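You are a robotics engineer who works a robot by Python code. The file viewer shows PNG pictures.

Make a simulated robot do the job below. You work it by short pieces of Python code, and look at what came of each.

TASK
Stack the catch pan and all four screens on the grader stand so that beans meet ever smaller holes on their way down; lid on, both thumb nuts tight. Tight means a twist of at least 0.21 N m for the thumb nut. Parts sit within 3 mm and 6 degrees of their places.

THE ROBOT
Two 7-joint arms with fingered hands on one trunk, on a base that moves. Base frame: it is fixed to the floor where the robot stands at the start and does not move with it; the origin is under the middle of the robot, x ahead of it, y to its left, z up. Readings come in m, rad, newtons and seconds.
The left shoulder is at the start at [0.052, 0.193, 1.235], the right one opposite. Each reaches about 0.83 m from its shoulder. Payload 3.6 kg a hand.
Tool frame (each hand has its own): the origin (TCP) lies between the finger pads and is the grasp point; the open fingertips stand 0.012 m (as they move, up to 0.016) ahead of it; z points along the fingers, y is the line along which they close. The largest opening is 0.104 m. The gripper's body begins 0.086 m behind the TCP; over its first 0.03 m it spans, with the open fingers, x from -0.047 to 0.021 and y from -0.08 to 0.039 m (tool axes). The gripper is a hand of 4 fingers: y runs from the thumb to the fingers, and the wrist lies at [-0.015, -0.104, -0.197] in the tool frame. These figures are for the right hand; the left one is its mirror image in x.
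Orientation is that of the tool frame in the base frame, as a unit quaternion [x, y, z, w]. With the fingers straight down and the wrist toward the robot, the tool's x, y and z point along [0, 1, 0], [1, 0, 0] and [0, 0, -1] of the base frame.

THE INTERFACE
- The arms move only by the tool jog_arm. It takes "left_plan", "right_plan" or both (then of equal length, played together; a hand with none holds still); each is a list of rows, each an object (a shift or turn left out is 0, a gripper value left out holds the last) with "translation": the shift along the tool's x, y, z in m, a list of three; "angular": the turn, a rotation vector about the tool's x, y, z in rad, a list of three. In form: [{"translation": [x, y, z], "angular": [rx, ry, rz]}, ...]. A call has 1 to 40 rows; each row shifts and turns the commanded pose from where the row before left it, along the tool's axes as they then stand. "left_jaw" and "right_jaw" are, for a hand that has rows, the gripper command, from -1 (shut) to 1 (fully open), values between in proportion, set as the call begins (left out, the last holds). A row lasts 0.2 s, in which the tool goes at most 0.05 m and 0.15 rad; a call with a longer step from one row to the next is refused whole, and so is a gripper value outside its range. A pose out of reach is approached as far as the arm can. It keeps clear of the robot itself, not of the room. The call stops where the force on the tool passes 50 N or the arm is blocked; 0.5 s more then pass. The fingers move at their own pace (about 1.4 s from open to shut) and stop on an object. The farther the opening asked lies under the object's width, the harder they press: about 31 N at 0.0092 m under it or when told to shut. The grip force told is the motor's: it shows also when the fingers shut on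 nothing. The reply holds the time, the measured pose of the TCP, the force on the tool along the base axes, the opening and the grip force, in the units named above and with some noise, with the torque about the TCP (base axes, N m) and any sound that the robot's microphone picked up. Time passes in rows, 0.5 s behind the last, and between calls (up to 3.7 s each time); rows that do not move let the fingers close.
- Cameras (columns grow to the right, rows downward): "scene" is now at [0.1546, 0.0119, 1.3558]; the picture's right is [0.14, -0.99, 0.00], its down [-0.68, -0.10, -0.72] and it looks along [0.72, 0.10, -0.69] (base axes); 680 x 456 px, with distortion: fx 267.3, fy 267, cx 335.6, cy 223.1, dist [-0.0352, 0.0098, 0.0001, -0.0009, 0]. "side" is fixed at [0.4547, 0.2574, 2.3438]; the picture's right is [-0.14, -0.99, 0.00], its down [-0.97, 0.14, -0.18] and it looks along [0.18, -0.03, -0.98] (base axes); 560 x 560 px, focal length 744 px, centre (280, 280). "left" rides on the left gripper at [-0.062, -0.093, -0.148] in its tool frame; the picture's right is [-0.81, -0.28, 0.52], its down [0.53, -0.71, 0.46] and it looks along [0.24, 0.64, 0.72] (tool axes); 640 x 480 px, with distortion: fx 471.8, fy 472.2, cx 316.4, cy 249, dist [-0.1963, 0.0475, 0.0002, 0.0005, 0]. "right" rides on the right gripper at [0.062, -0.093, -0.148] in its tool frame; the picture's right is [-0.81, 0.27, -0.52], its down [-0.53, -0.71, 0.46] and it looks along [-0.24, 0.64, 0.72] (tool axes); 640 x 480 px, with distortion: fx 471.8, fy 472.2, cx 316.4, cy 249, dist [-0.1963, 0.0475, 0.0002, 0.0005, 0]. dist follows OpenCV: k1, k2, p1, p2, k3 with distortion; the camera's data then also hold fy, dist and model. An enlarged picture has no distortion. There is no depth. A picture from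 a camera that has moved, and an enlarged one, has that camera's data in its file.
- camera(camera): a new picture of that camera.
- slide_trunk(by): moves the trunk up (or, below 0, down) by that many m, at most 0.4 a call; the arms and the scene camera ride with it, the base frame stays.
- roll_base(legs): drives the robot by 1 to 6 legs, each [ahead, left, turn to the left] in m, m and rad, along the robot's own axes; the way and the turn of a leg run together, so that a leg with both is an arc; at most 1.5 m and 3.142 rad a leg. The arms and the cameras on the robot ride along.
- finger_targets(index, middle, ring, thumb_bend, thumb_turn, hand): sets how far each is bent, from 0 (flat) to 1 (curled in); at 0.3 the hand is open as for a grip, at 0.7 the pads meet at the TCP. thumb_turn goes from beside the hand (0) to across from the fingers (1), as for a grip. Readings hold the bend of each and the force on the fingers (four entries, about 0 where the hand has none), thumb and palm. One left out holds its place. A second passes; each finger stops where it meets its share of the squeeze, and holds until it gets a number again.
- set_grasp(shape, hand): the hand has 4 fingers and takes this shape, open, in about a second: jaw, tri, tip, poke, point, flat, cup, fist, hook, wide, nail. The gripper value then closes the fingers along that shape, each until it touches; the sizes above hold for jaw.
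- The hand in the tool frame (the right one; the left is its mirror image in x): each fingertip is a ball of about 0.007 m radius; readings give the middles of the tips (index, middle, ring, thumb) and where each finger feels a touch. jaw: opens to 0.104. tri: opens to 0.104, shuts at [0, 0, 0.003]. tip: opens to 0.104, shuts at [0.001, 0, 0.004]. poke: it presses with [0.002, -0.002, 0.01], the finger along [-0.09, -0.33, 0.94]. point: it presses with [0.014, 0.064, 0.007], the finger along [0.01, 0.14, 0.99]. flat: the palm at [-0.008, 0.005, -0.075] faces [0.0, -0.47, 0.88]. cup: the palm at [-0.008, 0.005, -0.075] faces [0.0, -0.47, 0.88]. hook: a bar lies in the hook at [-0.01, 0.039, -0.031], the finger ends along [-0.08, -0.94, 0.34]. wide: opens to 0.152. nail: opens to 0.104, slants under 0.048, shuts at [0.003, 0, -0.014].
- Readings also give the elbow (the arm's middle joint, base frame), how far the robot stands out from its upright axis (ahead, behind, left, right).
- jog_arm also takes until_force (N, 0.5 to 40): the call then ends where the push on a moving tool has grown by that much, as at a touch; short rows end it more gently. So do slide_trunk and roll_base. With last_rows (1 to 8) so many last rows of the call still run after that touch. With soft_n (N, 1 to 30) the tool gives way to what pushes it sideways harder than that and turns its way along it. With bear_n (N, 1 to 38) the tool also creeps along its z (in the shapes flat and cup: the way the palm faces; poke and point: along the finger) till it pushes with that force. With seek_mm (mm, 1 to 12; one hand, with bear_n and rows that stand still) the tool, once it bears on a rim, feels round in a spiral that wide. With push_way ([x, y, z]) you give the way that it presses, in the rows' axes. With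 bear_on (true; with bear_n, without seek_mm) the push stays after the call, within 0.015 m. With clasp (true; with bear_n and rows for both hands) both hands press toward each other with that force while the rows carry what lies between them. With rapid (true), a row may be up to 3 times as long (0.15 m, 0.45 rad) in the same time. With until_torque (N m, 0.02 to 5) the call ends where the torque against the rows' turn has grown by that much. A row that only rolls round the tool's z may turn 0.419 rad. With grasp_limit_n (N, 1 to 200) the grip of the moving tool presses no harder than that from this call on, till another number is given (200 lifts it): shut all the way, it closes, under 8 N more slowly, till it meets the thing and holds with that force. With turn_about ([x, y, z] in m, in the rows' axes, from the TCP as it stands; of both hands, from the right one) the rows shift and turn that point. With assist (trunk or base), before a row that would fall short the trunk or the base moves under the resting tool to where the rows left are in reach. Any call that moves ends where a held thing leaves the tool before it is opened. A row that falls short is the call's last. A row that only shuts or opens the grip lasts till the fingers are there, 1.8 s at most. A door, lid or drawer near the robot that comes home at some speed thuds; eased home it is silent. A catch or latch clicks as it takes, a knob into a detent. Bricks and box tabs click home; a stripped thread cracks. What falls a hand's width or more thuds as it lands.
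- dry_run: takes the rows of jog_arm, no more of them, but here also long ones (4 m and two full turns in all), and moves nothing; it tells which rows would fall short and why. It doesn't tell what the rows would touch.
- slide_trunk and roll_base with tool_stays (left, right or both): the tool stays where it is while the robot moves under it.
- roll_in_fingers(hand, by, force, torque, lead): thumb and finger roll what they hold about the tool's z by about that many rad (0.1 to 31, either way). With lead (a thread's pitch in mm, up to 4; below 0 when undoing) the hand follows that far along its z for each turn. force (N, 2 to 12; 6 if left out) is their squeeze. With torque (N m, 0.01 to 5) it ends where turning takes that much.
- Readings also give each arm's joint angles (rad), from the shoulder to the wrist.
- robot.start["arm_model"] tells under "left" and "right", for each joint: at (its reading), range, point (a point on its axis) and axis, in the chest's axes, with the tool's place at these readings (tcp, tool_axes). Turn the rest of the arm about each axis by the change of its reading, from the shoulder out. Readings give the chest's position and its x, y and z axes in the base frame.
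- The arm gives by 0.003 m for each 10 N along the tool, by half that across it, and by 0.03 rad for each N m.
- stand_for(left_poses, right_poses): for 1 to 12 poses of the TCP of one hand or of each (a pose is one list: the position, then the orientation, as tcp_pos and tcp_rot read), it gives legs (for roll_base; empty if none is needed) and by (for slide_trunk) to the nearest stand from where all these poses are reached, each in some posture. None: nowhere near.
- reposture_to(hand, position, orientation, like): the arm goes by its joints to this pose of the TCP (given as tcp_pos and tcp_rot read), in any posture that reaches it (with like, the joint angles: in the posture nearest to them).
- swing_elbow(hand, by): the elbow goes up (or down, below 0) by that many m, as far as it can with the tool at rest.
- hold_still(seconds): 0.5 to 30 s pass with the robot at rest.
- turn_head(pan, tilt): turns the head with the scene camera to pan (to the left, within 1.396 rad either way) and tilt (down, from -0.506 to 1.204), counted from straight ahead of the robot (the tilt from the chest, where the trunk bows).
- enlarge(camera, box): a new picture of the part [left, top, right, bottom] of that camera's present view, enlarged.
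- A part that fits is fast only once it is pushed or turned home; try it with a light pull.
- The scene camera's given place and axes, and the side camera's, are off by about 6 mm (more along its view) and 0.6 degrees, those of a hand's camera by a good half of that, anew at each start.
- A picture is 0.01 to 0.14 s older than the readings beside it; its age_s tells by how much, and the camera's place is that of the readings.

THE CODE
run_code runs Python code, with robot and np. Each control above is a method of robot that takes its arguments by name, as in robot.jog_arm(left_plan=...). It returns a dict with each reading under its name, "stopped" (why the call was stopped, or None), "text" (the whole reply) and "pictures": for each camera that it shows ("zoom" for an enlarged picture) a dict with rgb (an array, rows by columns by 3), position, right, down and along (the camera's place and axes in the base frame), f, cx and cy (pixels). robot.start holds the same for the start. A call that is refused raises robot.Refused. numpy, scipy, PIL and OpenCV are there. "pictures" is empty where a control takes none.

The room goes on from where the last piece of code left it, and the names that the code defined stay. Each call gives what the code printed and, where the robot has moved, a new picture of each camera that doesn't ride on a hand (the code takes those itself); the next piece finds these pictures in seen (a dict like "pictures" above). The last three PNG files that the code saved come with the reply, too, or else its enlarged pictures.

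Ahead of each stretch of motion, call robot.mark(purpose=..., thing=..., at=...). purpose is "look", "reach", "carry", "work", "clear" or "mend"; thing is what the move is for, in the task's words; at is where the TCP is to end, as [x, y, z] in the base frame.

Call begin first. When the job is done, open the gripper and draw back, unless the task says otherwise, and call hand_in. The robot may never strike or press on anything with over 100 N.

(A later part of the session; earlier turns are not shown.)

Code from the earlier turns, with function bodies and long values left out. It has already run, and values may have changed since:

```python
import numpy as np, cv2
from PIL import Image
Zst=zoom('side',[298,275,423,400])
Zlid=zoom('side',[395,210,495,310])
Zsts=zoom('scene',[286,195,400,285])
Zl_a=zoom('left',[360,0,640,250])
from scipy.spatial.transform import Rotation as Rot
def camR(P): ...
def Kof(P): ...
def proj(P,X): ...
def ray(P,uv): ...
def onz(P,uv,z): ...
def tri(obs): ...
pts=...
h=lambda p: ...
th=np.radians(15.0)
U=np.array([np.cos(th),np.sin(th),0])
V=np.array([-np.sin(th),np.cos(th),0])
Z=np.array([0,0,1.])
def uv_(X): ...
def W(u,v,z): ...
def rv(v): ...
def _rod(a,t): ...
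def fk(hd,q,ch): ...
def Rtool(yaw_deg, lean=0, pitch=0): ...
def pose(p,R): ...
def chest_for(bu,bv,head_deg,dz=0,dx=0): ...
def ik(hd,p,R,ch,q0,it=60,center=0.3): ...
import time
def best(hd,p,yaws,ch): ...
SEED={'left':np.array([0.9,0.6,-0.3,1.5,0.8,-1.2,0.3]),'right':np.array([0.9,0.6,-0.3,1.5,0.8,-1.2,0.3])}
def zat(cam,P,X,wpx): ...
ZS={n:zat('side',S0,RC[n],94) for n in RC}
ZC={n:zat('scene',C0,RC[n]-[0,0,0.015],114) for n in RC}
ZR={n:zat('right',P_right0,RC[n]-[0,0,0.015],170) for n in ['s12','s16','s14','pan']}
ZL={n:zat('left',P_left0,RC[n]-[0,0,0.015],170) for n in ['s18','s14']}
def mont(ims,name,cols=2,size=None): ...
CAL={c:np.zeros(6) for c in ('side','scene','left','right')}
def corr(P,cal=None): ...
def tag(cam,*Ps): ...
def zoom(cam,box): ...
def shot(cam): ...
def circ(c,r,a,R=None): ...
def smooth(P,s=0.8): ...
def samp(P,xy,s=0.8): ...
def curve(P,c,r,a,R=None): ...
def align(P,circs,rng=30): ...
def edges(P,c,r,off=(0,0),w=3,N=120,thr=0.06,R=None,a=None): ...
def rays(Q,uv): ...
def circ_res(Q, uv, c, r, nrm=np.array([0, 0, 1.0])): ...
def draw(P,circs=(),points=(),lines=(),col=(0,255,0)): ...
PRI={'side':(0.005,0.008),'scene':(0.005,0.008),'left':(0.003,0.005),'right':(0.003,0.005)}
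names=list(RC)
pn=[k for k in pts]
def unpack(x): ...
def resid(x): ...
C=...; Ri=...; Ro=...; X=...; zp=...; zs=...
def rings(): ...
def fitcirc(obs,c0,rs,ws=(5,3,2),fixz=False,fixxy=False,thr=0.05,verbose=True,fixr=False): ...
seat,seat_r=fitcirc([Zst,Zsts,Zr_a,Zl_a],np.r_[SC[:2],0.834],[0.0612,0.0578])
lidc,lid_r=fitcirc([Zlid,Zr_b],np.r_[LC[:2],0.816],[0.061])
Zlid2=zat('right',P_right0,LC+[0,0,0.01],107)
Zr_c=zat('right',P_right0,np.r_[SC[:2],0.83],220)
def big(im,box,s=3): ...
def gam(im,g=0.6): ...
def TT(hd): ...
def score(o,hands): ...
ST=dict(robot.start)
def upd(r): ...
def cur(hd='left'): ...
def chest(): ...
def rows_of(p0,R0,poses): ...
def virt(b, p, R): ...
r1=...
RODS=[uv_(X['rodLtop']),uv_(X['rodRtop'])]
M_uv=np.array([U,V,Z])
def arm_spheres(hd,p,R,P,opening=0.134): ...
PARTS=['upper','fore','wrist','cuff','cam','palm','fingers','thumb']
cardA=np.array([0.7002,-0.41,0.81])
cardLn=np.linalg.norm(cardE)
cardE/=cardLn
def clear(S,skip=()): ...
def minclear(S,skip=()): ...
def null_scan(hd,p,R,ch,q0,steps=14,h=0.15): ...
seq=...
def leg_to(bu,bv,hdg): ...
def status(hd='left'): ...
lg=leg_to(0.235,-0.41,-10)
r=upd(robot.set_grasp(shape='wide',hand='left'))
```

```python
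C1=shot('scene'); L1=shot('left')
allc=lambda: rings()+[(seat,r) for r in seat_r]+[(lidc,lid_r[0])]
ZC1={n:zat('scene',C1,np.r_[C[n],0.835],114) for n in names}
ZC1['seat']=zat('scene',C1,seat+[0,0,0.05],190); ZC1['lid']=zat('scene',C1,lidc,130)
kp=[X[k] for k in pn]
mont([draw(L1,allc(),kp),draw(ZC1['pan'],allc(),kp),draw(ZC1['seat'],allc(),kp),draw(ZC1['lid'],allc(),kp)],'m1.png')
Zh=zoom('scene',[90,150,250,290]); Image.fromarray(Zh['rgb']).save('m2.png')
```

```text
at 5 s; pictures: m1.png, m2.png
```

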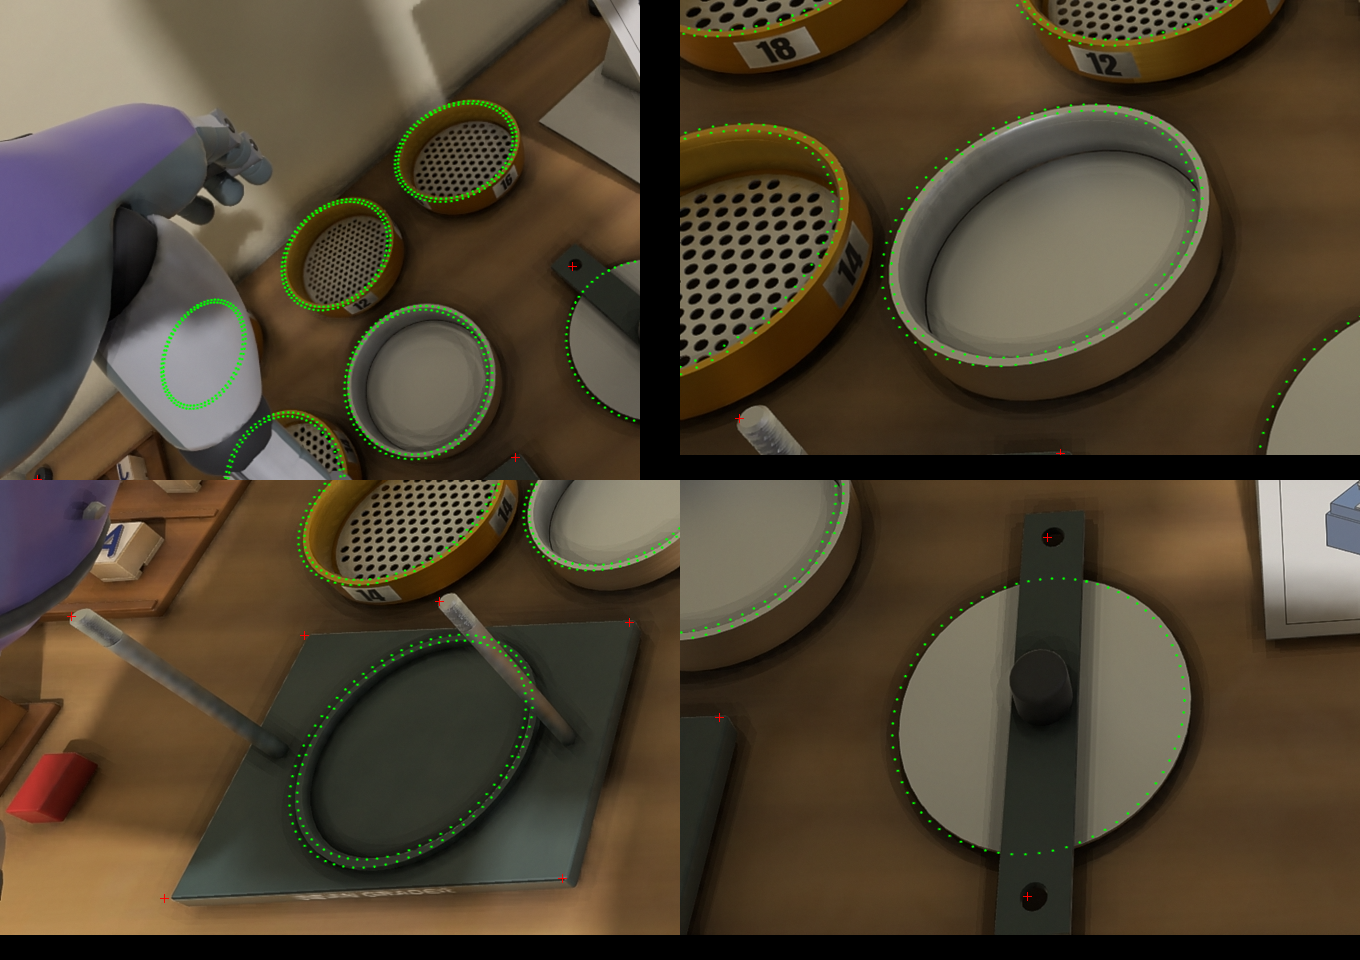

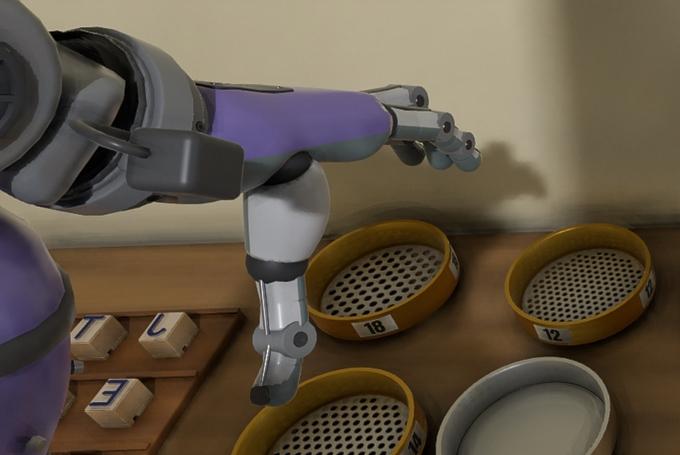

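```python
ZL1={n:zat('left',L1,np.r_[C[n],0.835],220) for n in ['pan','s12','s16']}
class BA:
    def __init__(s): s.v={}; s.pri={}; s.cobs=[]; s.pobs=[]; s.extra=[]; s.groups={}
    def add(s,k,val,pri=None):
        s.v[k]=np.atleast_1d(np.array(val,float))
        if pri is not None: s.pri[k]=(s.v[k].copy()*0,np.array(pri,float))
    def grp(s,P):
        key=(P['cam'],)+tuple(np.round(P['position'],4))+tuple(np.round(P['along'],4))
        if key not in s.groups:
            g='g%d'%len(s.groups); s.groups[key]=g; s.add(g,np.zeros(6),[0.0005]*3+[0.001]*3 if P['cam']!='side' else [1e-5]*6)
        return s.groups[key]
    def cam(s,P,v=None):
        v=v or s.v; return corr(P,{P['cam']:v[P['cam']]+v[s.grp(P)]})
    def circle(s,P,cf,rk,init=True,w=3,rng=25,thr=0.06):
        s.grp(P); off=align(P,[(cf(s.v),s.v[k][0]) for k in rk],rng) if init else (0,0)
        for k in rk: s.cobs.append([P,cf,k,edges(P,cf(s.v),s.v[k][0],off,w=w,thr=thr)])
        return off
    def point(s,P,uv,pf,sd=0.0005): s.grp(P); s.pobs.append((P,uv,pf,sd))
    def blocks(s):
        B=[]
        for k,(m,sd) in s.pri.items(): B.append(lambda v,k=k,m=m,sd=sd:(v[k]-m)/sd)
        def fc(v,P,cf,k,e):
            r=circ_res(s.cam(P,v),e,cf(v),v[k][0])/0.0003; return np.sign(r)*np.sqrt(np.log1p(r*r))*0.4
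        for P,cf,k,e in s.cobs:
            if len(e)>5: B.append(lambda v,a=(P,cf,k,e):fc(v,*a))
        def fp(v,P,uv,pf,sd):
            Q=s.cam(P,v); return np.cross(ray(Q,uv),pf(v)-Q['position'])/sd
        for a in s.pobs: B.append(lambda v,a=a:fp(v,*a))
        return B+s.extra
    def solve(s,its=8,redo=2):
        class T(dict):
            def __getitem__(d,k): d.used.add(k); return dict.__getitem__(d,k)
        for rd in range(redo):
            keys=list(s.v); idx={}; n=0
            for k in keys: idx[k]=n; n+=len(s.v[k])
            B=s.blocks()
            for it in range(its):
                H=np.zeros((n,n)); g=np.zeros(n); cost=0
                for b in B:
                    t=T(s.v); t.used=set(); r=np.atleast_1d(b(t)); cols=[]; J=[]
                    for k in t.used:
                        for i in range(len(s.v[k])):
                            old=s.v[k][i]; s.v[k][i]=old+1e-6; J.append((np.atleast_1d(b(s.v))-r)/1e-6); s.v[k][i]=old; cols.append(idx[k]+i)
                    J=np.array(J); H[np.ix_(cols,cols)]+=J@J.T; g[cols]+=J@r; cost+=r@r
                d=-np.linalg.solve(H+np.eye(n)*1e2,g)*(0.5 if it else 0.4)
                for k in keys: s.v[k]=s.v[k]+d[idx[k]:idx[k]+len(s.v[k])]
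            sd=np.sqrt(np.diag(np.linalg.inv(H+np.eye(n)*1e2))); s.sd={k:sd[idx[k]:idx[k]+len(s.v[k])] for k in keys}
            for c in CAL: CAL[c]=s.v[c].copy()
            print('cost',cost,'last step',np.abs(d).max())
            if rd<redo-1:
                for o in s.cobs:
                    P=o[0]; keep=CAL[P['cam']]; CAL[P['cam']]=keep+s.v[s.grp(P)]
                    o[3]=edges(P,o[1](s.v),s.v[o[2]][0],w=2); CAL[P['cam']]=keep
ba=BA()
for c in CAL: ba.add(c,CAL[c],[PRI[c][0]]*3+[PRI[c][1]]*3)
for n in names: ba.add(n,C[n])
ba.add('zr',zs); ba.add('Ro',Ro); ba.add('Ri',Ri); ba.add('seat',seat); ba.add('lid',lidc); ba.add('rod',[th+np.pi/2,0.9877,0.0795]); ba.add('bar',[th+np.radians(2.2),0.8218])
ringc=lambda n:(lambda v:np.r_[v[n],v['zr']])
def rodf(sg): return lambda v:np.r_[v['seat'][:2]+sg*v['rod'][2]*np.array([np.cos(v['rod'][0]),np.sin(v['rod'][0])]),v['rod'][1]]
def holef(sg): return lambda v:np.r_[v['lid'][:2]+sg*v['rod'][2]*np.array([np.cos(v['bar'][0]),np.sin(v['bar'][0])]),v['bar'][1]]
for D in (ZS,ZC,ZR,ZL,ZC1,ZL1):
    for n,P in D.items():
        if n in names: ba.circle(P,ringc(n),['Ro','Ri'])
for P in (Zst,Zsts,Zr_c,Zl_a,ZC1['seat']): print(ba.circle(P,lambda v:v['seat'],['Ro','Ri'],thr=0.04))
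for P in (Zlid,Zlid2,ZC1['lid']): print(ba.circle(P,lambda v:v['lid'],['Ro']))
for k,f in (('rodLtop',rodf(1)),('rodRtop',rodf(-1)),('holeFar',holef(1)),('holeNear',holef(-1))):
    for P,uv in pts[k]: ba.point(P,uv,f,0.0007)
ba.point(ZC1['lid'],(372.5,57),holef(1)); ba.point(ZC1['lid'],(353.5,416.5),holef(-1))
ba.point(ZC1['seat'],(81,137),rodf(1),0.001); ba.point(ZC1['seat'],(448,120),rodf(-1),0.001)
t=time.time(); ba.solve(); print(time.time()-t)
def sync():
    global zs,zp,Ro,Ri,seat,lidc,seat_r,RODS,rodL,rodR
    v=ba.v; zs=zp=v['zr'][0]; Ro=v['Ro'][0]; Ri=v['Ri'][0]; seat=v['seat'].copy(); lidc=v['lid'].copy(); seat_r=[Ro,Ri]
    for n in names: C[n]=v[n].copy()
    rodL,rodR=rodf(1)(v),rodf(-1)(v); RODS=[uv_(rodL),uv_(rodR)]
    for c in CAL: print(c,CAL[c])
    for n in names: print(n,uv_(np.r_[C[n],zs]),ba.sd[n])
    print('seat',uv_(seat),ba.sd['seat'],'lid',uv_(lidc),Ro,Ri,'rods',RODS,np.degrees(v['rod'][0]-th),'bar',np.degrees(v['bar'][0]-th),v['bar'][1])
sync()
for key,g in ba.groups.items(): print(key[0],ba.v[g])
```

```text
[ 0. -1.]
[0. 0.]
[0. 0.]
[0. 0.]
[5. 0.]
[ 2. -1.]
[ 0. -2.]
[ 5. -1.]
cost 548.2992058110159 last step 3.370044295723582e-05
cost 367.94199214845366 last step 3.78214741174996e-06
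6.722498893737793
side [ 0.0037 -0.0027  0.0014  0.0013  0.0019  0.0045]
scene [ 0.0017 -0.0004 -0.0125 -0.0007  0.0049 -0.0112]
left [ 0.0005  0.0018  0.0068 -0.0027 -0.0054  0.0012]
right [ 0.0016 -0.0013 -0.0019 -0.0023  0.0011 -0.0051]
s18 [0.9242 0.0109 0.8378] [0.0019 0.0018]
s12 [ 0.9103 -0.1692  0.8378] [0.0019 0.0018]
s16 [ 0.9107 -0.324   0.8378] [0.0019 0.0019]
s14 [ 0.7509 -0.0187  0.8378] [0.0018 0.0018]
pan [ 0.7546 -0.1631  0.8378] [0.0018 0.0018]
seat [ 0.5954 -0.0901  0.8317] [0.0018 0.0018 0.002 ] lid [ 0.6697 -0.3193  0.8136] 0.06141857816295134 0.05797023665376595 rods [array([ 0.5952, -0.0102,  0.9852]), array([ 0.5956, -0.17  ,  0.9852])] 90.15555455706996 bar 2.0761051004913083 0.8194657611323792
side [ 0. -0.  0.  0.  0.  0.]
scene [ 0.0001 -0.     -0.0001 -0.     -0.0003 -0.0001]
right [ 0.     -0.     -0.0001 -0.0001  0.     -0.0002]
left [ 0.0004  0.0001  0.0002 -0.0004 -0.0007 -0.0009]
scene [-0.0001 -0.     -0.     -0.      0.0004 -0.0001]
left [-0.0004 -0.      0.      0.0003  0.0005  0.0009]
at 5 s; pictures: 066_zoom.png, 067_zoom.png, 068_zoom.png
```

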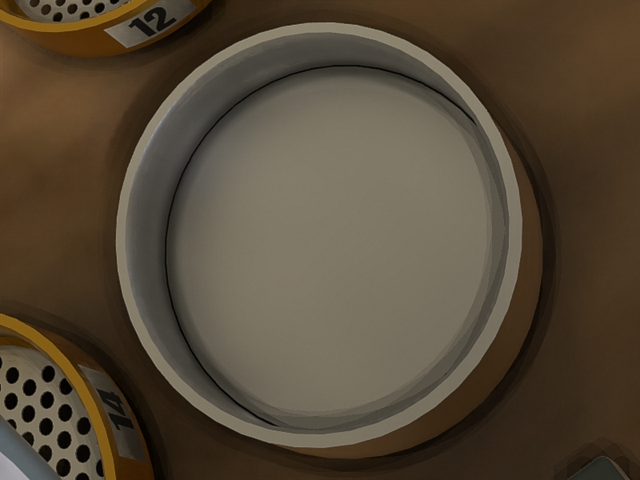

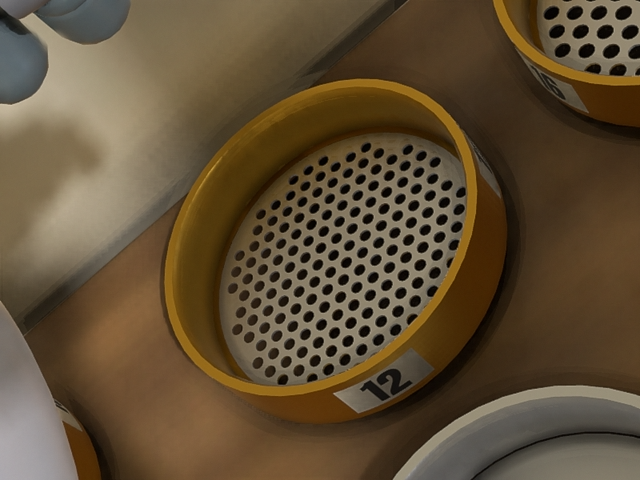

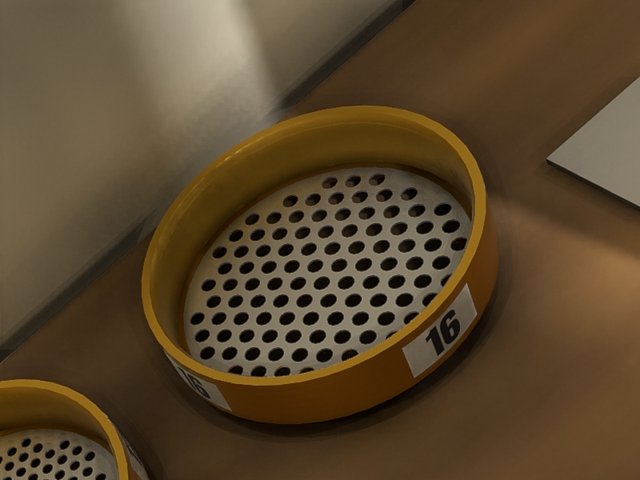

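```python
GX=0.006
def grasp_pose(c,yaw,dz=0.0):
    R=Rtool(yaw); return np.r_[c[:2],zs-0.013+dz]-R[:,0]*GX,R
ch=chest(); q0=np.array(ST['left_joint angles'])
print(fk('left',q0,ch)[0],cur()[0])
for dz in (0.07,0.0):
    p,R=grasp_pose(C['pan'],-50,dz); o=null_scan('left',p,R,ch,SEED['left'],h=0.1,steps=20)
    for x in o[::2]:
        if x[2][3][2]>1.08: print(dz,x[0].round(2),'elbow',uv_(x[2][3]),'m%.2f'%x[1],minclear(arm_spheres('left',p,R,x[2],0.149)))
    if dz: o_pre=o
qpre=min(o_pre,key=lambda x:abs(x[2][3][2]-1.215))[0]; print(qpre)
for t in np.linspace(0,1,9):
    p,R,P,_=fk('left',q0+t*(qpre-q0),ch); print(uv_(p),uv_(P[3]),minclear(arm_spheres('left',p,R,P,0.149)))
```

```text
[0.7227 0.0179 1.0455] [0.7233 0.0178 1.0442]
0.07 [ 0.6   1.11 -0.34  1.8   1.37 -0.99 -0.42] elbow [0.4318 0.0442 1.0996] m0.72 (0.05471621124602406, 'rodL', 'fore')
0.07 [ 0.68  1.19 -0.48  1.8   1.42 -0.9  -0.4 ] elbow [0.4369 0.0518 1.12  ] m0.72 (0.05745664779063872, 'rodR', 'cam')
0.07 [ 0.77  1.24 -0.62  1.8   1.46 -0.84 -0.39] elbow [0.4417 0.0565 1.137 ] m0.72 (0.05745664779063872, 'rodR', 'cam')
0.07 [ 0.88  1.28 -0.77  1.8   1.5  -0.78 -0.38] elbow [0.4461 0.0593 1.1509] m0.72 (0.05745664779063872, 'rodR', 'cam')
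0.07 [ 1.    1.31 -0.92  1.8   1.53 -0.74 -0.38] elbow [0.45   0.0608 1.1623] m0.72 (0.05745664779063872, 'rodR', 'cam')
0.07 [ 1.12  1.33 -1.07  1.8   1.55 -0.7  -0.38] elbow [0.4535 0.0617 1.1721] m0.72 (0.05745664779063872, 'rodR', 'cam')
0.07 [ 1.25  1.34 -1.22  1.8   1.58 -0.66 -0.38] elbow [0.4567 0.062  1.1807] m0.72 (0.05745664779063872, 'rodR', 'cam')
0.07 [ 1.37  1.35 -1.37  1.8   1.6  -0.63 -0.38] elbow [0.4598 0.062  1.1885] m0.72 (0.05745664779063872, 'rodR', 'cam')
0.07 [ 1.5   1.35 -1.52  1.8   1.62 -0.6  -0.38] elbow [0.4628 0.0617 1.1959] m0.72 (0.05745664779063872, 'rodR', 'cam')
0.07 [ 1.63  1.35 -1.67  1.8   1.65 -0.57 -0.39] elbow [0.4658 0.0611 1.2032] m0.72 (0.05745664779063872, 'rodR', 'cam')
0.07 [ 1.76  1.35 -1.82  1.8   1.68 -0.54 -0.39] elbow [0.4691 0.0603 1.2106] m0.72 (0.05745664779063872, 'rodR', 'cam')
0.07 [ 1.88  1.34 -1.97  1.8   1.71 -0.51 -0.4 ] elbow [0.4725 0.0591 1.2183] m0.60 (0.05745664779063872, 'rodR', 'cam')
0.07 [ 2.01  1.32 -2.11  1.8   1.74 -0.47 -0.41] elbow [0.4765 0.0574 1.2267] m0.45 (0.05745664779063872, 'rodR', 'cam')
0.0 [ 0.65  1.09 -0.56  1.66  1.38 -0.79 -0.51] elbow [0.4373 0.0367 1.0901] m0.85 (0.01085165686915739, 'rodL', 'fore')
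0.0 [ 0.74  1.14 -0.71  1.66  1.43 -0.72 -0.5 ] elbow [0.4447 0.0422 1.1065] m0.85 (0.016375870155524917, 'rodL', 'fore')
0.0 [ 0.84  1.18 -0.86  1.66  1.48 -0.66 -0.49] elbow [0.4516 0.0456 1.1206] m0.85 (0.02154136545924636, 'rodL', 'fore')
0.0 [ 0.95  1.21 -1.01  1.66  1.51 -0.61 -0.48] elbow [0.458  0.0475 1.1329] m0.85 (0.025547635936238575, 'rodL', 'fore')
0.0 [ 1.06  1.23 -1.16  1.66  1.55 -0.56 -0.48] elbow [0.4639 0.0485 1.1438] m0.85 (0.028901216725249163, 'rodL', 'fore')
0.0 [ 1.18  1.25 -1.31  1.66  1.59 -0.52 -0.48] elbow [0.4696 0.0488 1.1537] m0.85 (0.030227323001428278, 'rodR', 'cam')
0.0 [ 1.3   1.25 -1.46  1.66  1.63 -0.47 -0.48] elbow [0.4751 0.0484 1.163 ] m0.85 (0.030227323001428278, 'rodR', 'cam')
0.0 [ 1.42  1.25 -1.61  1.66  1.67 -0.44 -0.49] elbow [0.4806 0.0476 1.1719] m0.85 (0.030227323001428278, 'rodR', 'cam')
0.0 [ 1.54  1.25 -1.76  1.66  1.71 -0.4  -0.5 ] elbow [0.4862 0.0462 1.1807] m0.80 (0.030227323001428278, 'rodR', 'cam')
0.0 [ 1.65  1.24 -1.91  1.66  1.76 -0.35 -0.52] elbow [0.4921 0.0443 1.1896] m0.65 (0.030227323001428278, 'rodR', 'cam')
0.0 [ 1.76  1.22 -2.05  1.66  1.83 -0.31 -0.55] elbow [0.4984 0.0417 1.1987] m0.51 (0.030227323001428278, 'rodR', 'cam')
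0.0 [ 1.86  1.2  -2.19  1.66  1.91 -0.27 -0.59] elbow [0.505  0.0383 1.2078] m0.37 (0.030227323001428278, 'rodR', 'cam')
[ 1.82    1.3436 -1.8916  1.7981  1.6895 -0.5252 -0.3937]
[ 0.7027 -0.1698  1.0455] [ 0.4537 -0.0323  1.0175] (0.054385094787898616, 'rodR', 'thumb')
[ 0.724  -0.2283  1.0486] [ 0.4815 -0.0239  1.0446] (0.06495377223444157, 'rodL', 'upper')
[ 0.7307 -0.273   1.0393] [ 0.5017 -0.0147  1.0738] (0.06489189217594898, 'rodL', 'upper')
[ 0.7302 -0.299   1.0199] [ 0.514  -0.0043  1.1036] (0.044752529592994, 'card', 'fingers')
[ 0.7287 -0.3052  0.9945] [0.5186 0.0073 1.1326] (0.0324040117203641, 'card', 'fingers')
[ 0.7299 -0.293   0.9673] [0.5159 0.0199 1.1594] (0.03453379938443784, 'card', 'fingers')
[ 0.7349 -0.2647  0.9412] [0.5065 0.0332 1.1827] (0.05786147546105123, 'card', 'fingers')
[ 0.7427 -0.2221  0.9171] [0.4911 0.0467 1.2014] (0.07191606801997155, 'rodR', 'cam')
[ 0.75   -0.167   0.8948] [0.4708 0.0597 1.2144] (0.05745778271229547, 'rodR', 'cam')
at 5 s; pictures: none, as the robot has not moved
```

```python
from scipy.interpolate import CubicSpline, PchipInterpolator
CMD={}
def path(way,hd='left',v=0.035,w=0.12,start=None,ease=True,nmin=2):
    p0,R0=start or CMD.get(hd) or cur(hd)
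    Ps=np.array([p0]+[x[0] for x in way]); Rs=[R0]+[x[1] for x in way]
    rvs=[np.zeros(3)]
    for a,b in zip(Rs[:-1],Rs[1:]): rvs.append(rvs[-1]+Rot.from_matrix(b@a.T).as_rotvec())
    dl=np.array([max(np.linalg.norm(Ps[i+1]-Ps[i])/v,np.linalg.norm(rvs[i+1]-rvs[i])/w,1e-3) for i in range(len(way))]); s=np.r_[0,np.cumsum(dl)]
    fp=PchipInterpolator(s,Ps@M_uv.T) if len(way)>1 else (lambda t:(Ps[0]+np.outer(np.atleast_1d(t)/s[-1],Ps[1]-Ps[0]))@M_uv.T)
    def fR(t):
        i=min(np.searchsorted(s,t,side='right')-1,len(way)-1); a=(t-s[i])/dl[i]
        return rv((rvs[i+1]-rvs[i])*a)@Rs[i]
    n=max(nmin,int(np.ceil(s[-1]))+(2 if ease else 0))
    while True:
        wts=np.ones(n)
        if ease and n>=5: wts[[0,-1]]=0.35; wts[[1,-2]]=0.75
        ts=np.cumsum(wts)/wts.sum()*s[-1]
        poses=[(x@M_uv,fR(t)) for x,t in zip(fp(ts),ts)]; rows=rows_of(p0,R0,poses)
        if all(np.linalg.norm(r['translation'])<0.049 and np.linalg.norm(r['angular'])<0.148 for r in rows): return poses,rows
        n+=1
def simulate(poses,hd='left',opening=0.134,skip=()):
    q=np.array(ST[hd+'_joint angles']); ch=chest(); worst=(1,); emax=0; mmin=9
    for p,R in poses:
        q,e,mg,P=ik(hd,p,R,ch,q,it=12,center=0); emax=max(emax,e); mmin=min(mmin,mg)
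        m=minclear(arm_spheres(hd,p,R,P,opening),skip)
        if m[0]<worst[0]: worst=m+(uv_(p),)
    print('sim: err %.4f margin %.2f'%(emax,mmin),'clear',worst,'elbow end',uv_(P[3]))
def jawv(wd,full=0.152): return float(np.clip(2*wd/full-1,-1,1))
def go(way,hd='left',v=0.035,w=0.12,jaw=None,dry=False,ease=True,tail=0,opening=0.134,nmin=2,**kw):
    poses,rows=path(way,hd,v,w,ease=ease,nmin=nmin); rows+= [dict(translation=[0,0,0])]*tail
    if dry:
        print(len(rows),'rows;',robot.dry_run(**{hd+'_plan':rows})['text'].split('\n')[0]); simulate(poses,hd,opening); return
    a={hd+'_plan':rows}
    if jaw is not None: a[hd+'_jaw']=jaw
    r=upd(robot.jog_arm(**a,**kw))
    CMD[hd]=poses[-1] if (not r['stopped'] and not any(k in kw for k in('bear_n','soft_n','seek_mm'))) else None
    p,R=cur(hd); print('rows',len(rows),'miss(uvz mm)',(uv_(p-poses[-1][0])*1000).round(1),'rot mrad',(uv_(Rot.from_matrix(R@poses[-1][1].T).as_rotvec())*1000).round(1)); status(hd)
    for ln in r['text'].split('\n'):
        if not ln.startswith(('left_','right_','time_s','trunk','robot x','stands','chest','head')): print('  >',ln)
    return r
def now_clear(hd='left'):
    p,R,P,_=fk(hd,ST[hd+'_joint angles'],chest()); print({k:(round(v[0],3),v[1]) for k,v in clear(arm_spheres(hd,*cur(hd),P,ST[hd+'_gripper_width'])).items()})
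r=upd(robot.swing_elbow(hand='left',by=0.19)); status()
pre=grasp_pose(C['pan'],-50,0.07)
go([pre],dry=True,opening=0.149)
```

```text
t 6.3 uvz [ 0.7033 -0.17    1.0437] yaw -9.81 zaxis [-0.0011  0.0017 -1.    ] F [0.7, -0.1, 1.2] M [0.01, -0.01, 0.0] w 0.1518 gf 0.1 stop None
  q [0.654, 1.466, -0.213, 2.34, 1.077, -1.243, 0.846] elbow [0.4161 0.0794 1.2061] chest [ 0.2742 -0.4042  1.2438] trunk [-0.463, 0.074]
8 rows; every row is in reach
sim: err 0.0000 margin 0.19 clear (0.042356033110972954, 'rodR', 'thumb', array([ 0.7116, -0.1695,  1.0173])) elbow end [0.4353 0.0496 1.1155]
at 6 s; pictures: scene, side
```

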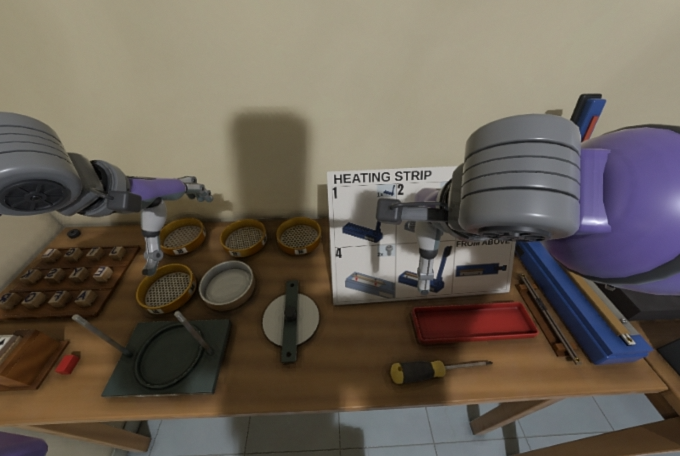

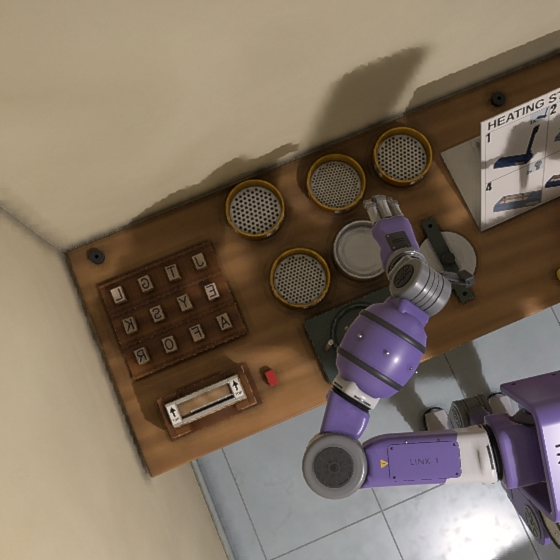

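```python
_old=arm_spheres
def arm_spheres(hd,p,R,P,opening=0.134):
    S=_old(hd,p,R,P,opening); S=S[S[:,4]!=1]; F=[]
    a=(P[4]-P[5])/np.linalg.norm(P[4]-P[5])
    for d,r in((0.05,0.052),(0.08,0.063),(0.115,0.067),(0.15,0.062),(0.19,0.04),(0.23,0.04)): F.append((*(P[5]+a*d),r,1))
    S[S[:,4]==0,3]=0.052
    return np.vstack([S,F])
def drawS(P,S):
    im=np.ascontiguousarray(P['rgb'].copy()); Q=corr(P)
    for s in S:
        d=(s[:3]-Q['position'])@Q['along']
        if d<0.03: continue
        x=proj(Q,s[:3])[0]
        if np.abs(x).max()<4000: cv2.circle(im,(int(x[0]),int(x[1])),int(s[3]*Q['f']/d),(0,255,0),1,cv2.LINE_AA)
    return im
def curS(hd='left'):
    P=fk(hd,ST[hd+'_joint angles'],chest())[2]; return arm_spheres(hd,*cur(hd),P,ST[hd+'_gripper_width'])
Za=zoom('side',[280,180,500,420]); Zh=zoom('scene',[60,140,250,290])
mont([drawS(Za,curS()),drawS(Zh,curS())],'m1.png')
for yaw in (-50,-60,-70):
    p,R=grasp_pose(C['pan'],yaw); o=null_scan('left',p,R,chest(),SEED['left'],h=0.1,steps=20)
    print(yaw,' | '.join('z%.3f c%.0f%s'%(x[2][3][2],*(lambda m:(m[0]*1000,m[1][-1]+m[2][:3]))(minclear(arm_spheres('left',p,R,x[2],0.149)))) for x in o[::2] if x[2][3][2]>1.07))
```

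```text
-50 z1.072 c-18Lfor | z1.090 c-11Lfor | z1.106 c-4Lfor | z1.121 c2Lfor | z1.133 c7Lfor | z1.144 c12Lfor | z1.154 c17Lfor | z1.163 c21Lfor | z1.172 c25Lfor | z1.181 c28Lfor | z1.190 c30Rcam | z1.199 c30Rcam | z1.208 c30Rcam
-60 z1.080 c-14Lfor | z1.097 c-7Lfor | z1.112 c-0Lfor | z1.125 c6Lfor | z1.137 c12Lfor | z1.147 c17Lfor | z1.157 c22Lfor | z1.166 c26Lfor | z1.175 c31Lfor | z1.184 c35Lfor | z1.193 c39Lfor | z1.202 c42Lfor
-70 z1.071 c-13Lfor | z1.088 c-6Lfor | z1.103 c1Lfor | z1.117 c7Lfor | z1.129 c13Lfor | z1.140 c19Lfor | z1.151 c24Lfor | z1.161 c29Lfor | z1.170 c34Lfor | z1.180 c39Lfor | z1.189 c44Lfor | z1.198 c49Lfor
at 6 s; pictures: m1.png
```

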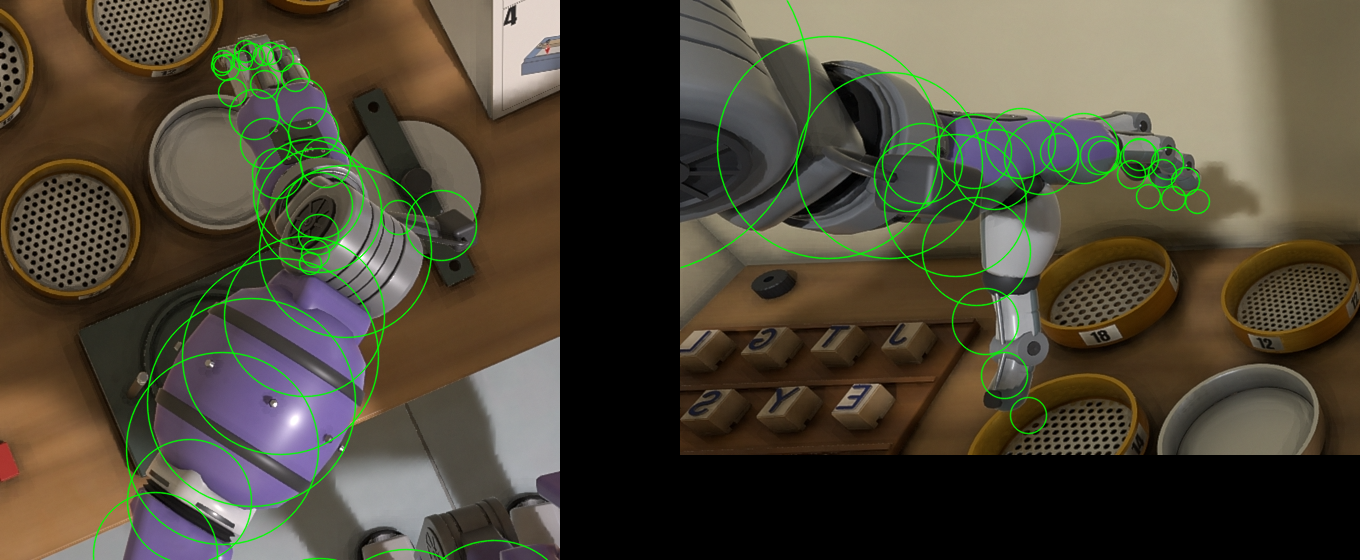

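```python
pre=grasp_pose(C['pan'],-55,0.07)
robot.mark(purpose='reach',thing='catch pan',at=[float(x) for x in grasp_pose(C['pan'],-55)[0]])
go([pre],jaw=jawv(0.144)); now_clear(); print(ST['left_fingertips'])
L2=shot('left'); C2=shot('scene')
ZL2={n:zat('left',L2,np.r_[C[n],0.835],330) for n in ['pan','s16']}
mont([draw(L2,allc(),[rodL,rodR]),draw(ZL2['pan'],allc()),draw(ZL2['s16'],allc())],'m1.png')
```

```text
rows 9 miss(uvz mm) [-1.5  1.3  1.2] rot mrad [-5.2 -5.   1. ]
t 9.0 uvz [ 0.7482 -0.1653  0.896 ] yaw -54.95 zaxis [ 0.005  -0.0052 -1.    ] F [0.5, -0.4, 0.2] M [-0.01, -0.04, 0.03] w 0.1449 gf 0.1 stop None
  q [0.661, 1.155, -0.431, 1.759, 1.484, -0.96, -0.553] elbow [0.4375 0.0483 1.1125] chest [ 0.2741 -0.4042  1.2438] trunk [-0.463, 0.074]
  > left joints allow a turn about the tool's z of: [2.618, -1.92]
{'rodL': (0.039, 'fore'), 'rodR': (0.064, 'cam'), 'wall': (0.174, 'fingers'), 'wallL': (0.323, 'upper'), 'card': (0.166, 'fingers')}
[[-0.0059, 0.0782, -0.0111], [0.0112, 0.0785, -0.0104], [0.0274, 0.0803, -0.0128], [-0.0005, -0.0787, -0.0114]]
at 9 s; pictures: scene, side, m1.png
```

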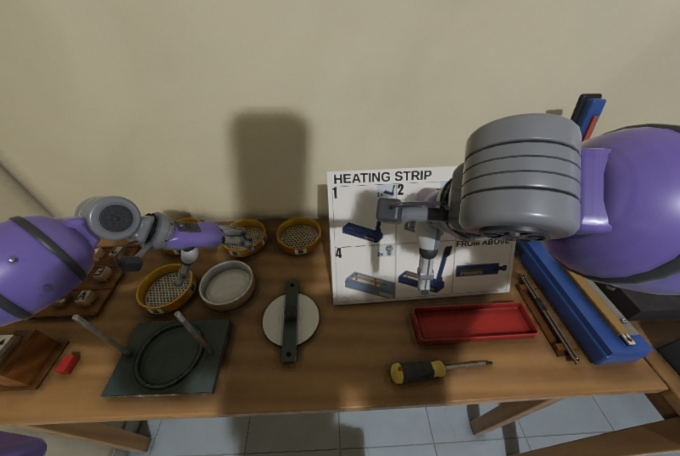

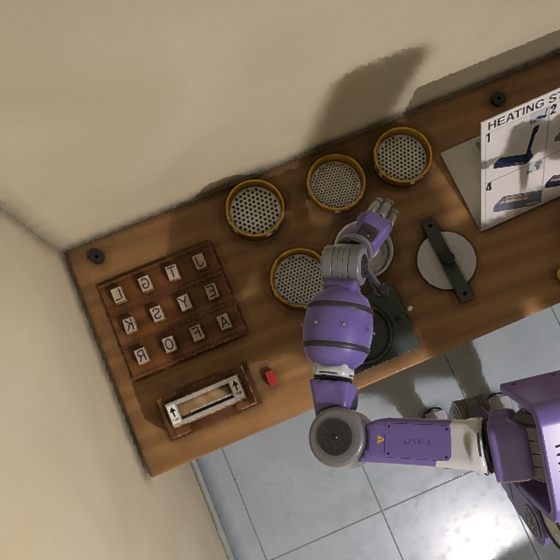

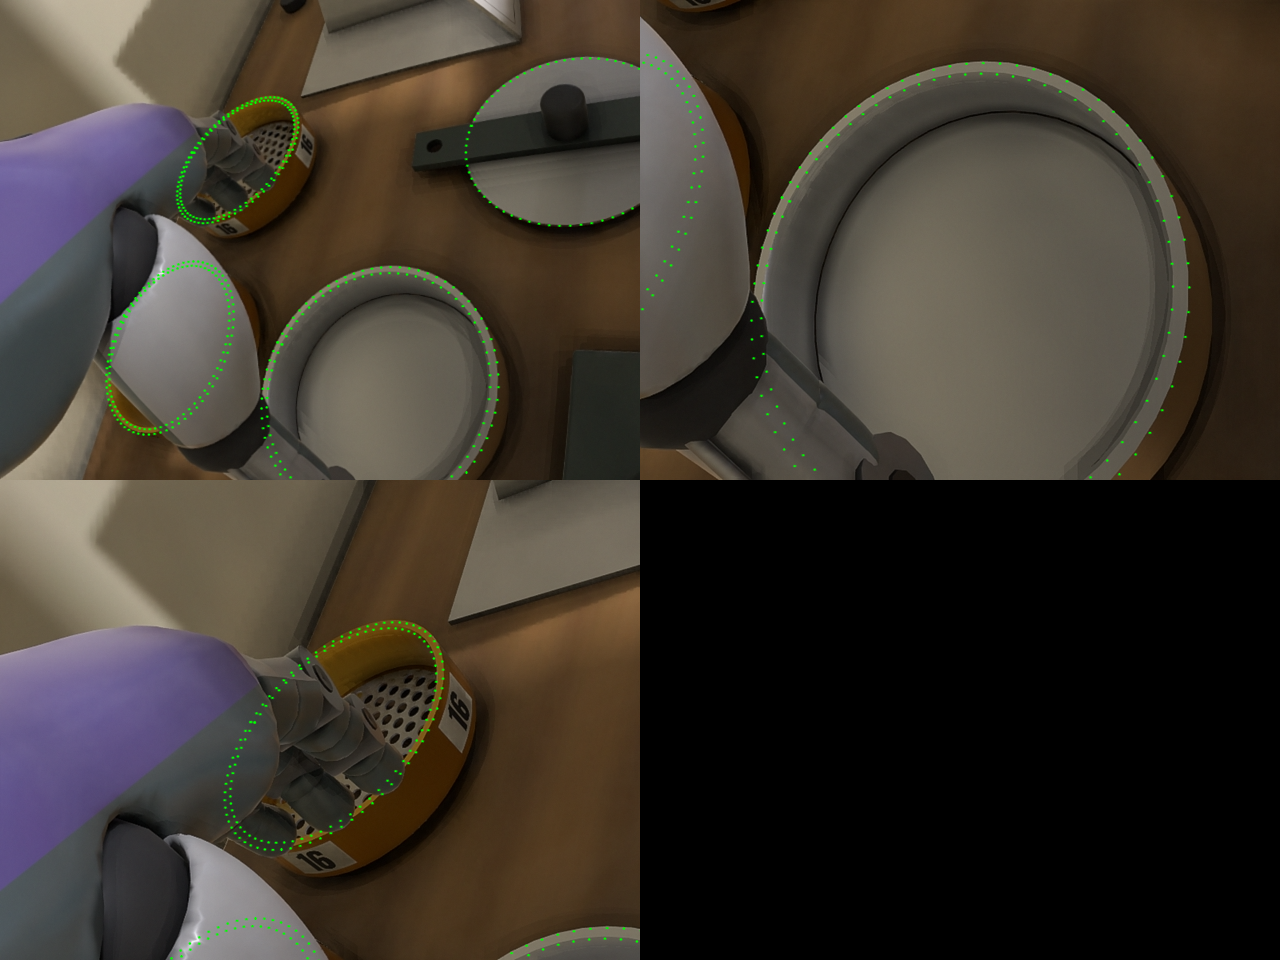

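```python
ba.circle(ZL2['pan'],ringc('pan'),['Ro','Ri'],init=False); ba.circle(ZL2['s16'],ringc('s16'),['Ro','Ri'],init=False)
ZL2['lid']=zat('left',L2,lidc,260); ba.circle(ZL2['lid'],lambda v:v['lid'],['Ro'],init=False)
ba.solve(its=6); sync()
def simseq(q,start,legs,opening=0.14):
    ch=chest()
    for nm,way in legs:
        poses,_=path(way,start=start); worst=(1,); emax=0; mmin=9
        for p,R in poses:
            q,e,mg,P=ik('left',p,R,ch,q,it=12,center=0); emax=max(emax,e); mmin=min(mmin,mg)
            m=minclear(arm_spheres('left',p,R,P,opening))
            if m[0]<worst[0]: worst=m+(uv_(p).round(3),)
        print(nm,'err %.4f margin %.2f'%(emax,mmin),'clear %.3f'%worst[0],worst[1:],'elbow z %.3f'%P[3][2],q.round(2)); start=poses[-1]
    return q
def up(pr,dz): return (pr[0]+np.array([0,0,dz]),pr[1])
HW=0.026
def place_pose(k,yaw,dz=0.0):
    R=Rtool(yaw); return np.r_[seat[:2],seat[2]+HW*(k+1)-0.013+dz]-R[:,0]*GX,R
def at(u,v,z,yaw): return (W(u,v,z),Rtool(yaw))
o=null_scan('left',*cur(),chest(),ST['left_joint angles'],h=0.1,steps=22)
for ez in (1.17,1.20):
    qs=min(o,key=lambda x:abs(x[2][3][2]-ez))[0]; print(qs)
    g=grasp_pose(C['pan'],-55); g12=grasp_pose(C['s12'],22); g14=grasp_pose(C['s14'],-40); g16=grasp_pose(C['s16'],-58); g18=grasp_pose(C['s18'],45)
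    simseq(qs,cur(),[('pan',[g]),('carry',[up(g,0.045),at(.70,-.10,.875,-28),place_pose(0,-15,0.02)]),('set',[place_pose(0,-15)]),
      ('to12',[place_pose(0,-15,0.04),at(.72,-.095,.90,-10),up(g12,0.06),g12]),('carry',[up(g12,.05),at(.73,-.10,.90,-10),place_pose(1,-18,0.02),place_pose(1,-18)]),
      ('to14',[place_pose(1,-18,0.04),at(.68,-.085,.91,-20),up(g14,0.05),g14]),('carry',[up(g14,.06),at(.70,-.08,.92,-25),place_pose(2,-22,0.02),place_pose(2,-22)]),
      ('to16',[place_pose(2,-22,0.04),at(.72,-.10,.94,-25),up(g16,0.06),g16]),('carry',[up(g16,.06),at(.72,-.10,.945,-28),place_pose(3,-28,0.02),place_pose(3,-28)]),
      ('to18',[place_pose(3,-28,0.04),at(.72,-.08,.96,-15),up(g18,0.06),g18]),('carry',[up(g18,.06),at(.72,-.08,.97,-15),place_pose(4,-35,0.02),place_pose(4,-35)])])
```

```text
cost 395.70928489105785 last step 4.625150238571988e-05
cost 384.29170866183864 last step 4.365897954123682e-06
side [ 0.004  -0.0027  0.0015  0.0014  0.0019  0.0043]
scene [ 0.0019 -0.0001 -0.0126 -0.0007  0.0048 -0.0114]
left [ 0.0008  0.0016  0.0065 -0.0016 -0.0055  0.001 ]
right [ 0.0017 -0.001  -0.0019 -0.0022  0.0011 -0.0052]
s18 [0.9238 0.0106 0.8377] [0.001 0.001]
s12 [ 0.91   -0.1694  0.8377] [0.001  0.0009]
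s16 [ 0.9103 -0.3242  0.8377] [0.001 0.001]
s14 [ 0.7506 -0.0189  0.8377] [0.0009 0.0009]
pan [ 0.7543 -0.1633  0.8377] [0.0009 0.0009]
seat [ 0.5951 -0.0903  0.8317] [0.0009 0.0008 0.002 ] lid [ 0.6693 -0.3195  0.8136] 0.06141311701824785 0.05796682661278198 rods [array([ 0.5949, -0.0104,  0.9852]), array([ 0.5953, -0.1702,  0.9852])] 90.14174201094559 bar 2.066729040816329 0.8193688470773316
[ 1.0812  1.3167 -1.016   1.7613  1.6527 -0.7365 -0.5509]
pan err 0.0000 margin 0.77 clear 0.009 ('rodL', 'fore', array([ 0.749, -0.167,  0.825])) elbow z 1.135 [ 1.    1.21 -1.06  1.62  1.64 -0.63 -0.66]
carry err 0.0000 margin 0.19 clear 0.014 ('rodL', 'cuff', array([ 0.636, -0.097,  0.87 ])) elbow z 1.269 [ 0.98  1.79 -1.5   2.32  0.05 -0.48  1.47]
set err 0.0000 margin 0.21 clear 0.033 ('rodL', 'palm', array([ 0.594, -0.096,  0.858])) elbow z 1.254 [ 0.99  1.73 -1.56  2.27 -0.04 -0.49  1.53]
to12 err 0.0000 margin 0.15 clear 0.006 ('wall', 'fingers', array([ 0.912, -0.175,  0.869])) elbow z 1.075 [ 1.2   0.68 -0.97  1.19  0.46 -1.09  1.1 ]
carry err 0.0000 margin 0.15 clear 0.006 ('wall', 'fingers', array([ 0.912, -0.175,  0.839])) elbow z 1.280 [ 0.86  1.81 -1.39  2.32  0.04 -0.42  1.46]
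to14 err 0.0000 margin 0.12 clear 0.010 ('rodL', 'cam', array([ 0.747, -0.024,  0.825])) elbow z 1.277 [-0.84  2.25 -0.15  1.42  1.12  0.57  0.69]
carry err 0.0000 margin 0.14 clear 0.010 ('rodL', 'cam', array([ 0.747, -0.024,  0.839])) elbow z 1.296 [ 0.97  1.89 -1.41  2.35  0.3  -0.35  1.18]
to16 err 0.1347 margin 0.00 clear 0.020 ('wall', 'fingers', array([ 0.905, -0.327,  0.888])) elbow z 1.229 [-1.15  2.57  0.82  0.88  2.86 -0.48 -1.2 ]
carry err 0.1127 margin 0.00 clear 0.020 ('wall', 'fingers', array([ 0.905, -0.327,  0.889])) elbow z 1.381 [ 0.23  2.14 -0.87  2.36  2.35  0.29 -0.73]
to18 err 0.1410 margin 0.00 clear 0.004 ('wall', 'fingers', array([0.928, 0.006, 0.889])) elbow z 1.220 [-1.15  2.57  0.14  0.73  2.04 -0.4   1.35]
carry err 0.0318 margin 0.00 clear 0.003 ('wall', 'fingers', array([0.928, 0.006, 0.89 ])) elbow z 1.376 [ 0.57  2.11 -1.02  2.35  0.25 -0.03  1.25]
[ 1.5817  1.3484 -1.6121  1.7613  1.7743 -0.6079 -0.5806]
pan err 0.0000 margin 0.77 clear 0.028 ('rodL', 'fore', array([ 0.749, -0.167,  0.825])) elbow z 1.174 [ 1.45  1.24 -1.65  1.62  1.84 -0.47 -0.71]
carry err 0.0000 margin 0.19 clear 0.014 ('rodL', 'cuff', array([ 0.636, -0.097,  0.87 ])) elbow z 1.245 [ 1.53  1.81 -1.98  2.32  0.25 -0.5   1.19]
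set err 0.0000 margin 0.21 clear 0.033 ('rodL', 'palm', array([ 0.594, -0.096,  0.858])) elbow z 1.236 [ 1.56  1.76 -2.07  2.27  0.13 -0.49  1.3 ]
to12 err 0.0000 margin 0.15 clear 0.006 ('wall', 'fingers', array([ 0.912, -0.175,  0.869])) elbow z 1.135 [ 1.52  0.76 -1.57  1.19  0.7  -0.94  1.37]
carry err 0.0000 margin 0.15 clear 0.006 ('wall', 'fingers', array([ 0.912, -0.175,  0.839])) elbow z 1.251 [ 1.49  1.83 -1.92  2.32  0.33 -0.45  1.08]
to14 err 0.0000 margin 0.12 clear 0.010 ('rodL', 'cam', array([ 0.747, -0.024,  0.825])) elbow z 1.185 [ 1.2   1.4  -1.42  1.42  2.22 -0.49 -1.05]
carry err 0.0000 margin 0.14 clear 0.010 ('rodL', 'cam', array([ 0.747, -0.024,  0.839])) elbow z 1.268 [ 1.4   1.89 -1.76  2.35  0.58 -0.41  0.83]
to16 err 0.0000 margin 0.10 clear 0.020 ('wall', 'fingers', array([ 0.905, -0.327,  0.888])) elbow z 1.099 [ 1.41  0.47 -1.14  0.76  1.6  -0.85 -0.83]
carry err 0.0000 margin 0.13 clear 0.020 ('wall', 'fingers', array([ 0.905, -0.327,  0.889])) elbow z 1.294 [ 1.23  1.95 -1.54  2.36  0.9  -0.33  0.5 ]
to18 err 0.0000 margin 0.10 clear 0.004 ('wall', 'fingers', array([0.928, 0.006, 0.889])) elbow z 1.113 [ 1.37  0.75 -1.13  0.7   0.67 -0.92  1.15]
carry err 0.0000 margin 0.14 clear 0.003 ('wall', 'fingers', array([0.928, 0.006, 0.89 ])) elbow z 1.324 [ 1.06  2.01 -1.33  2.35  1.41 -0.28 -0.  ]
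at 9 s; pictures: 080_zoom.png
```

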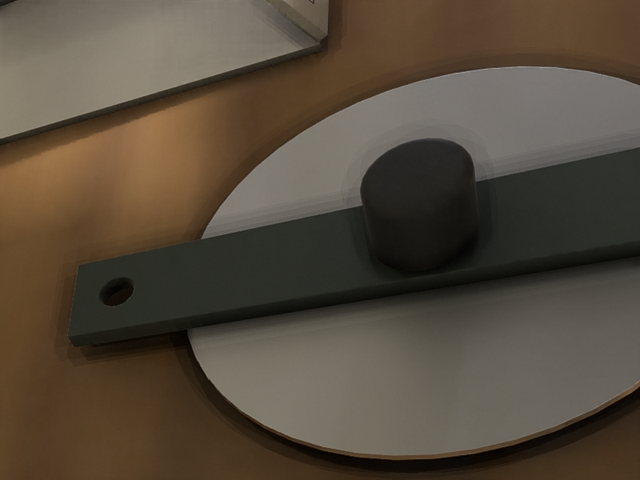

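```python
r=upd(robot.swing_elbow(hand='left',by=0.09)); status(); CMD['left']=None
g=grasp_pose(C['pan'],-55,-0.004)
go([g],dry=True,opening=0.145)
print(uv_(g[0]))
```

```text
t 11.1 uvz [ 0.7479 -0.1661  0.8949] yaw -55.10 zaxis [ 0.0027 -0.0036 -1.    ] F [-0.4, -0.4, -0.6] M [-0.01, 0.02, 0.0] w 0.1449 gf 0.0 stop None
  q [1.621, 1.346, -1.653, 1.759, 1.784, -0.604, -0.585] elbow [0.4659 0.0577 1.2034] chest [ 0.2756 -0.4044  1.2433] trunk [-0.463, 0.074]
5 rows; every row is in reach
sim: err 0.0000 margin 0.76 clear (0.0262138216009583, 'rodL', 'fore', array([ 0.7494, -0.1668,  0.8207])) elbow end [0.4878 0.0438 1.1743]
[ 0.7494 -0.1668  0.8207]
at 11 s; pictures: scene, side
```

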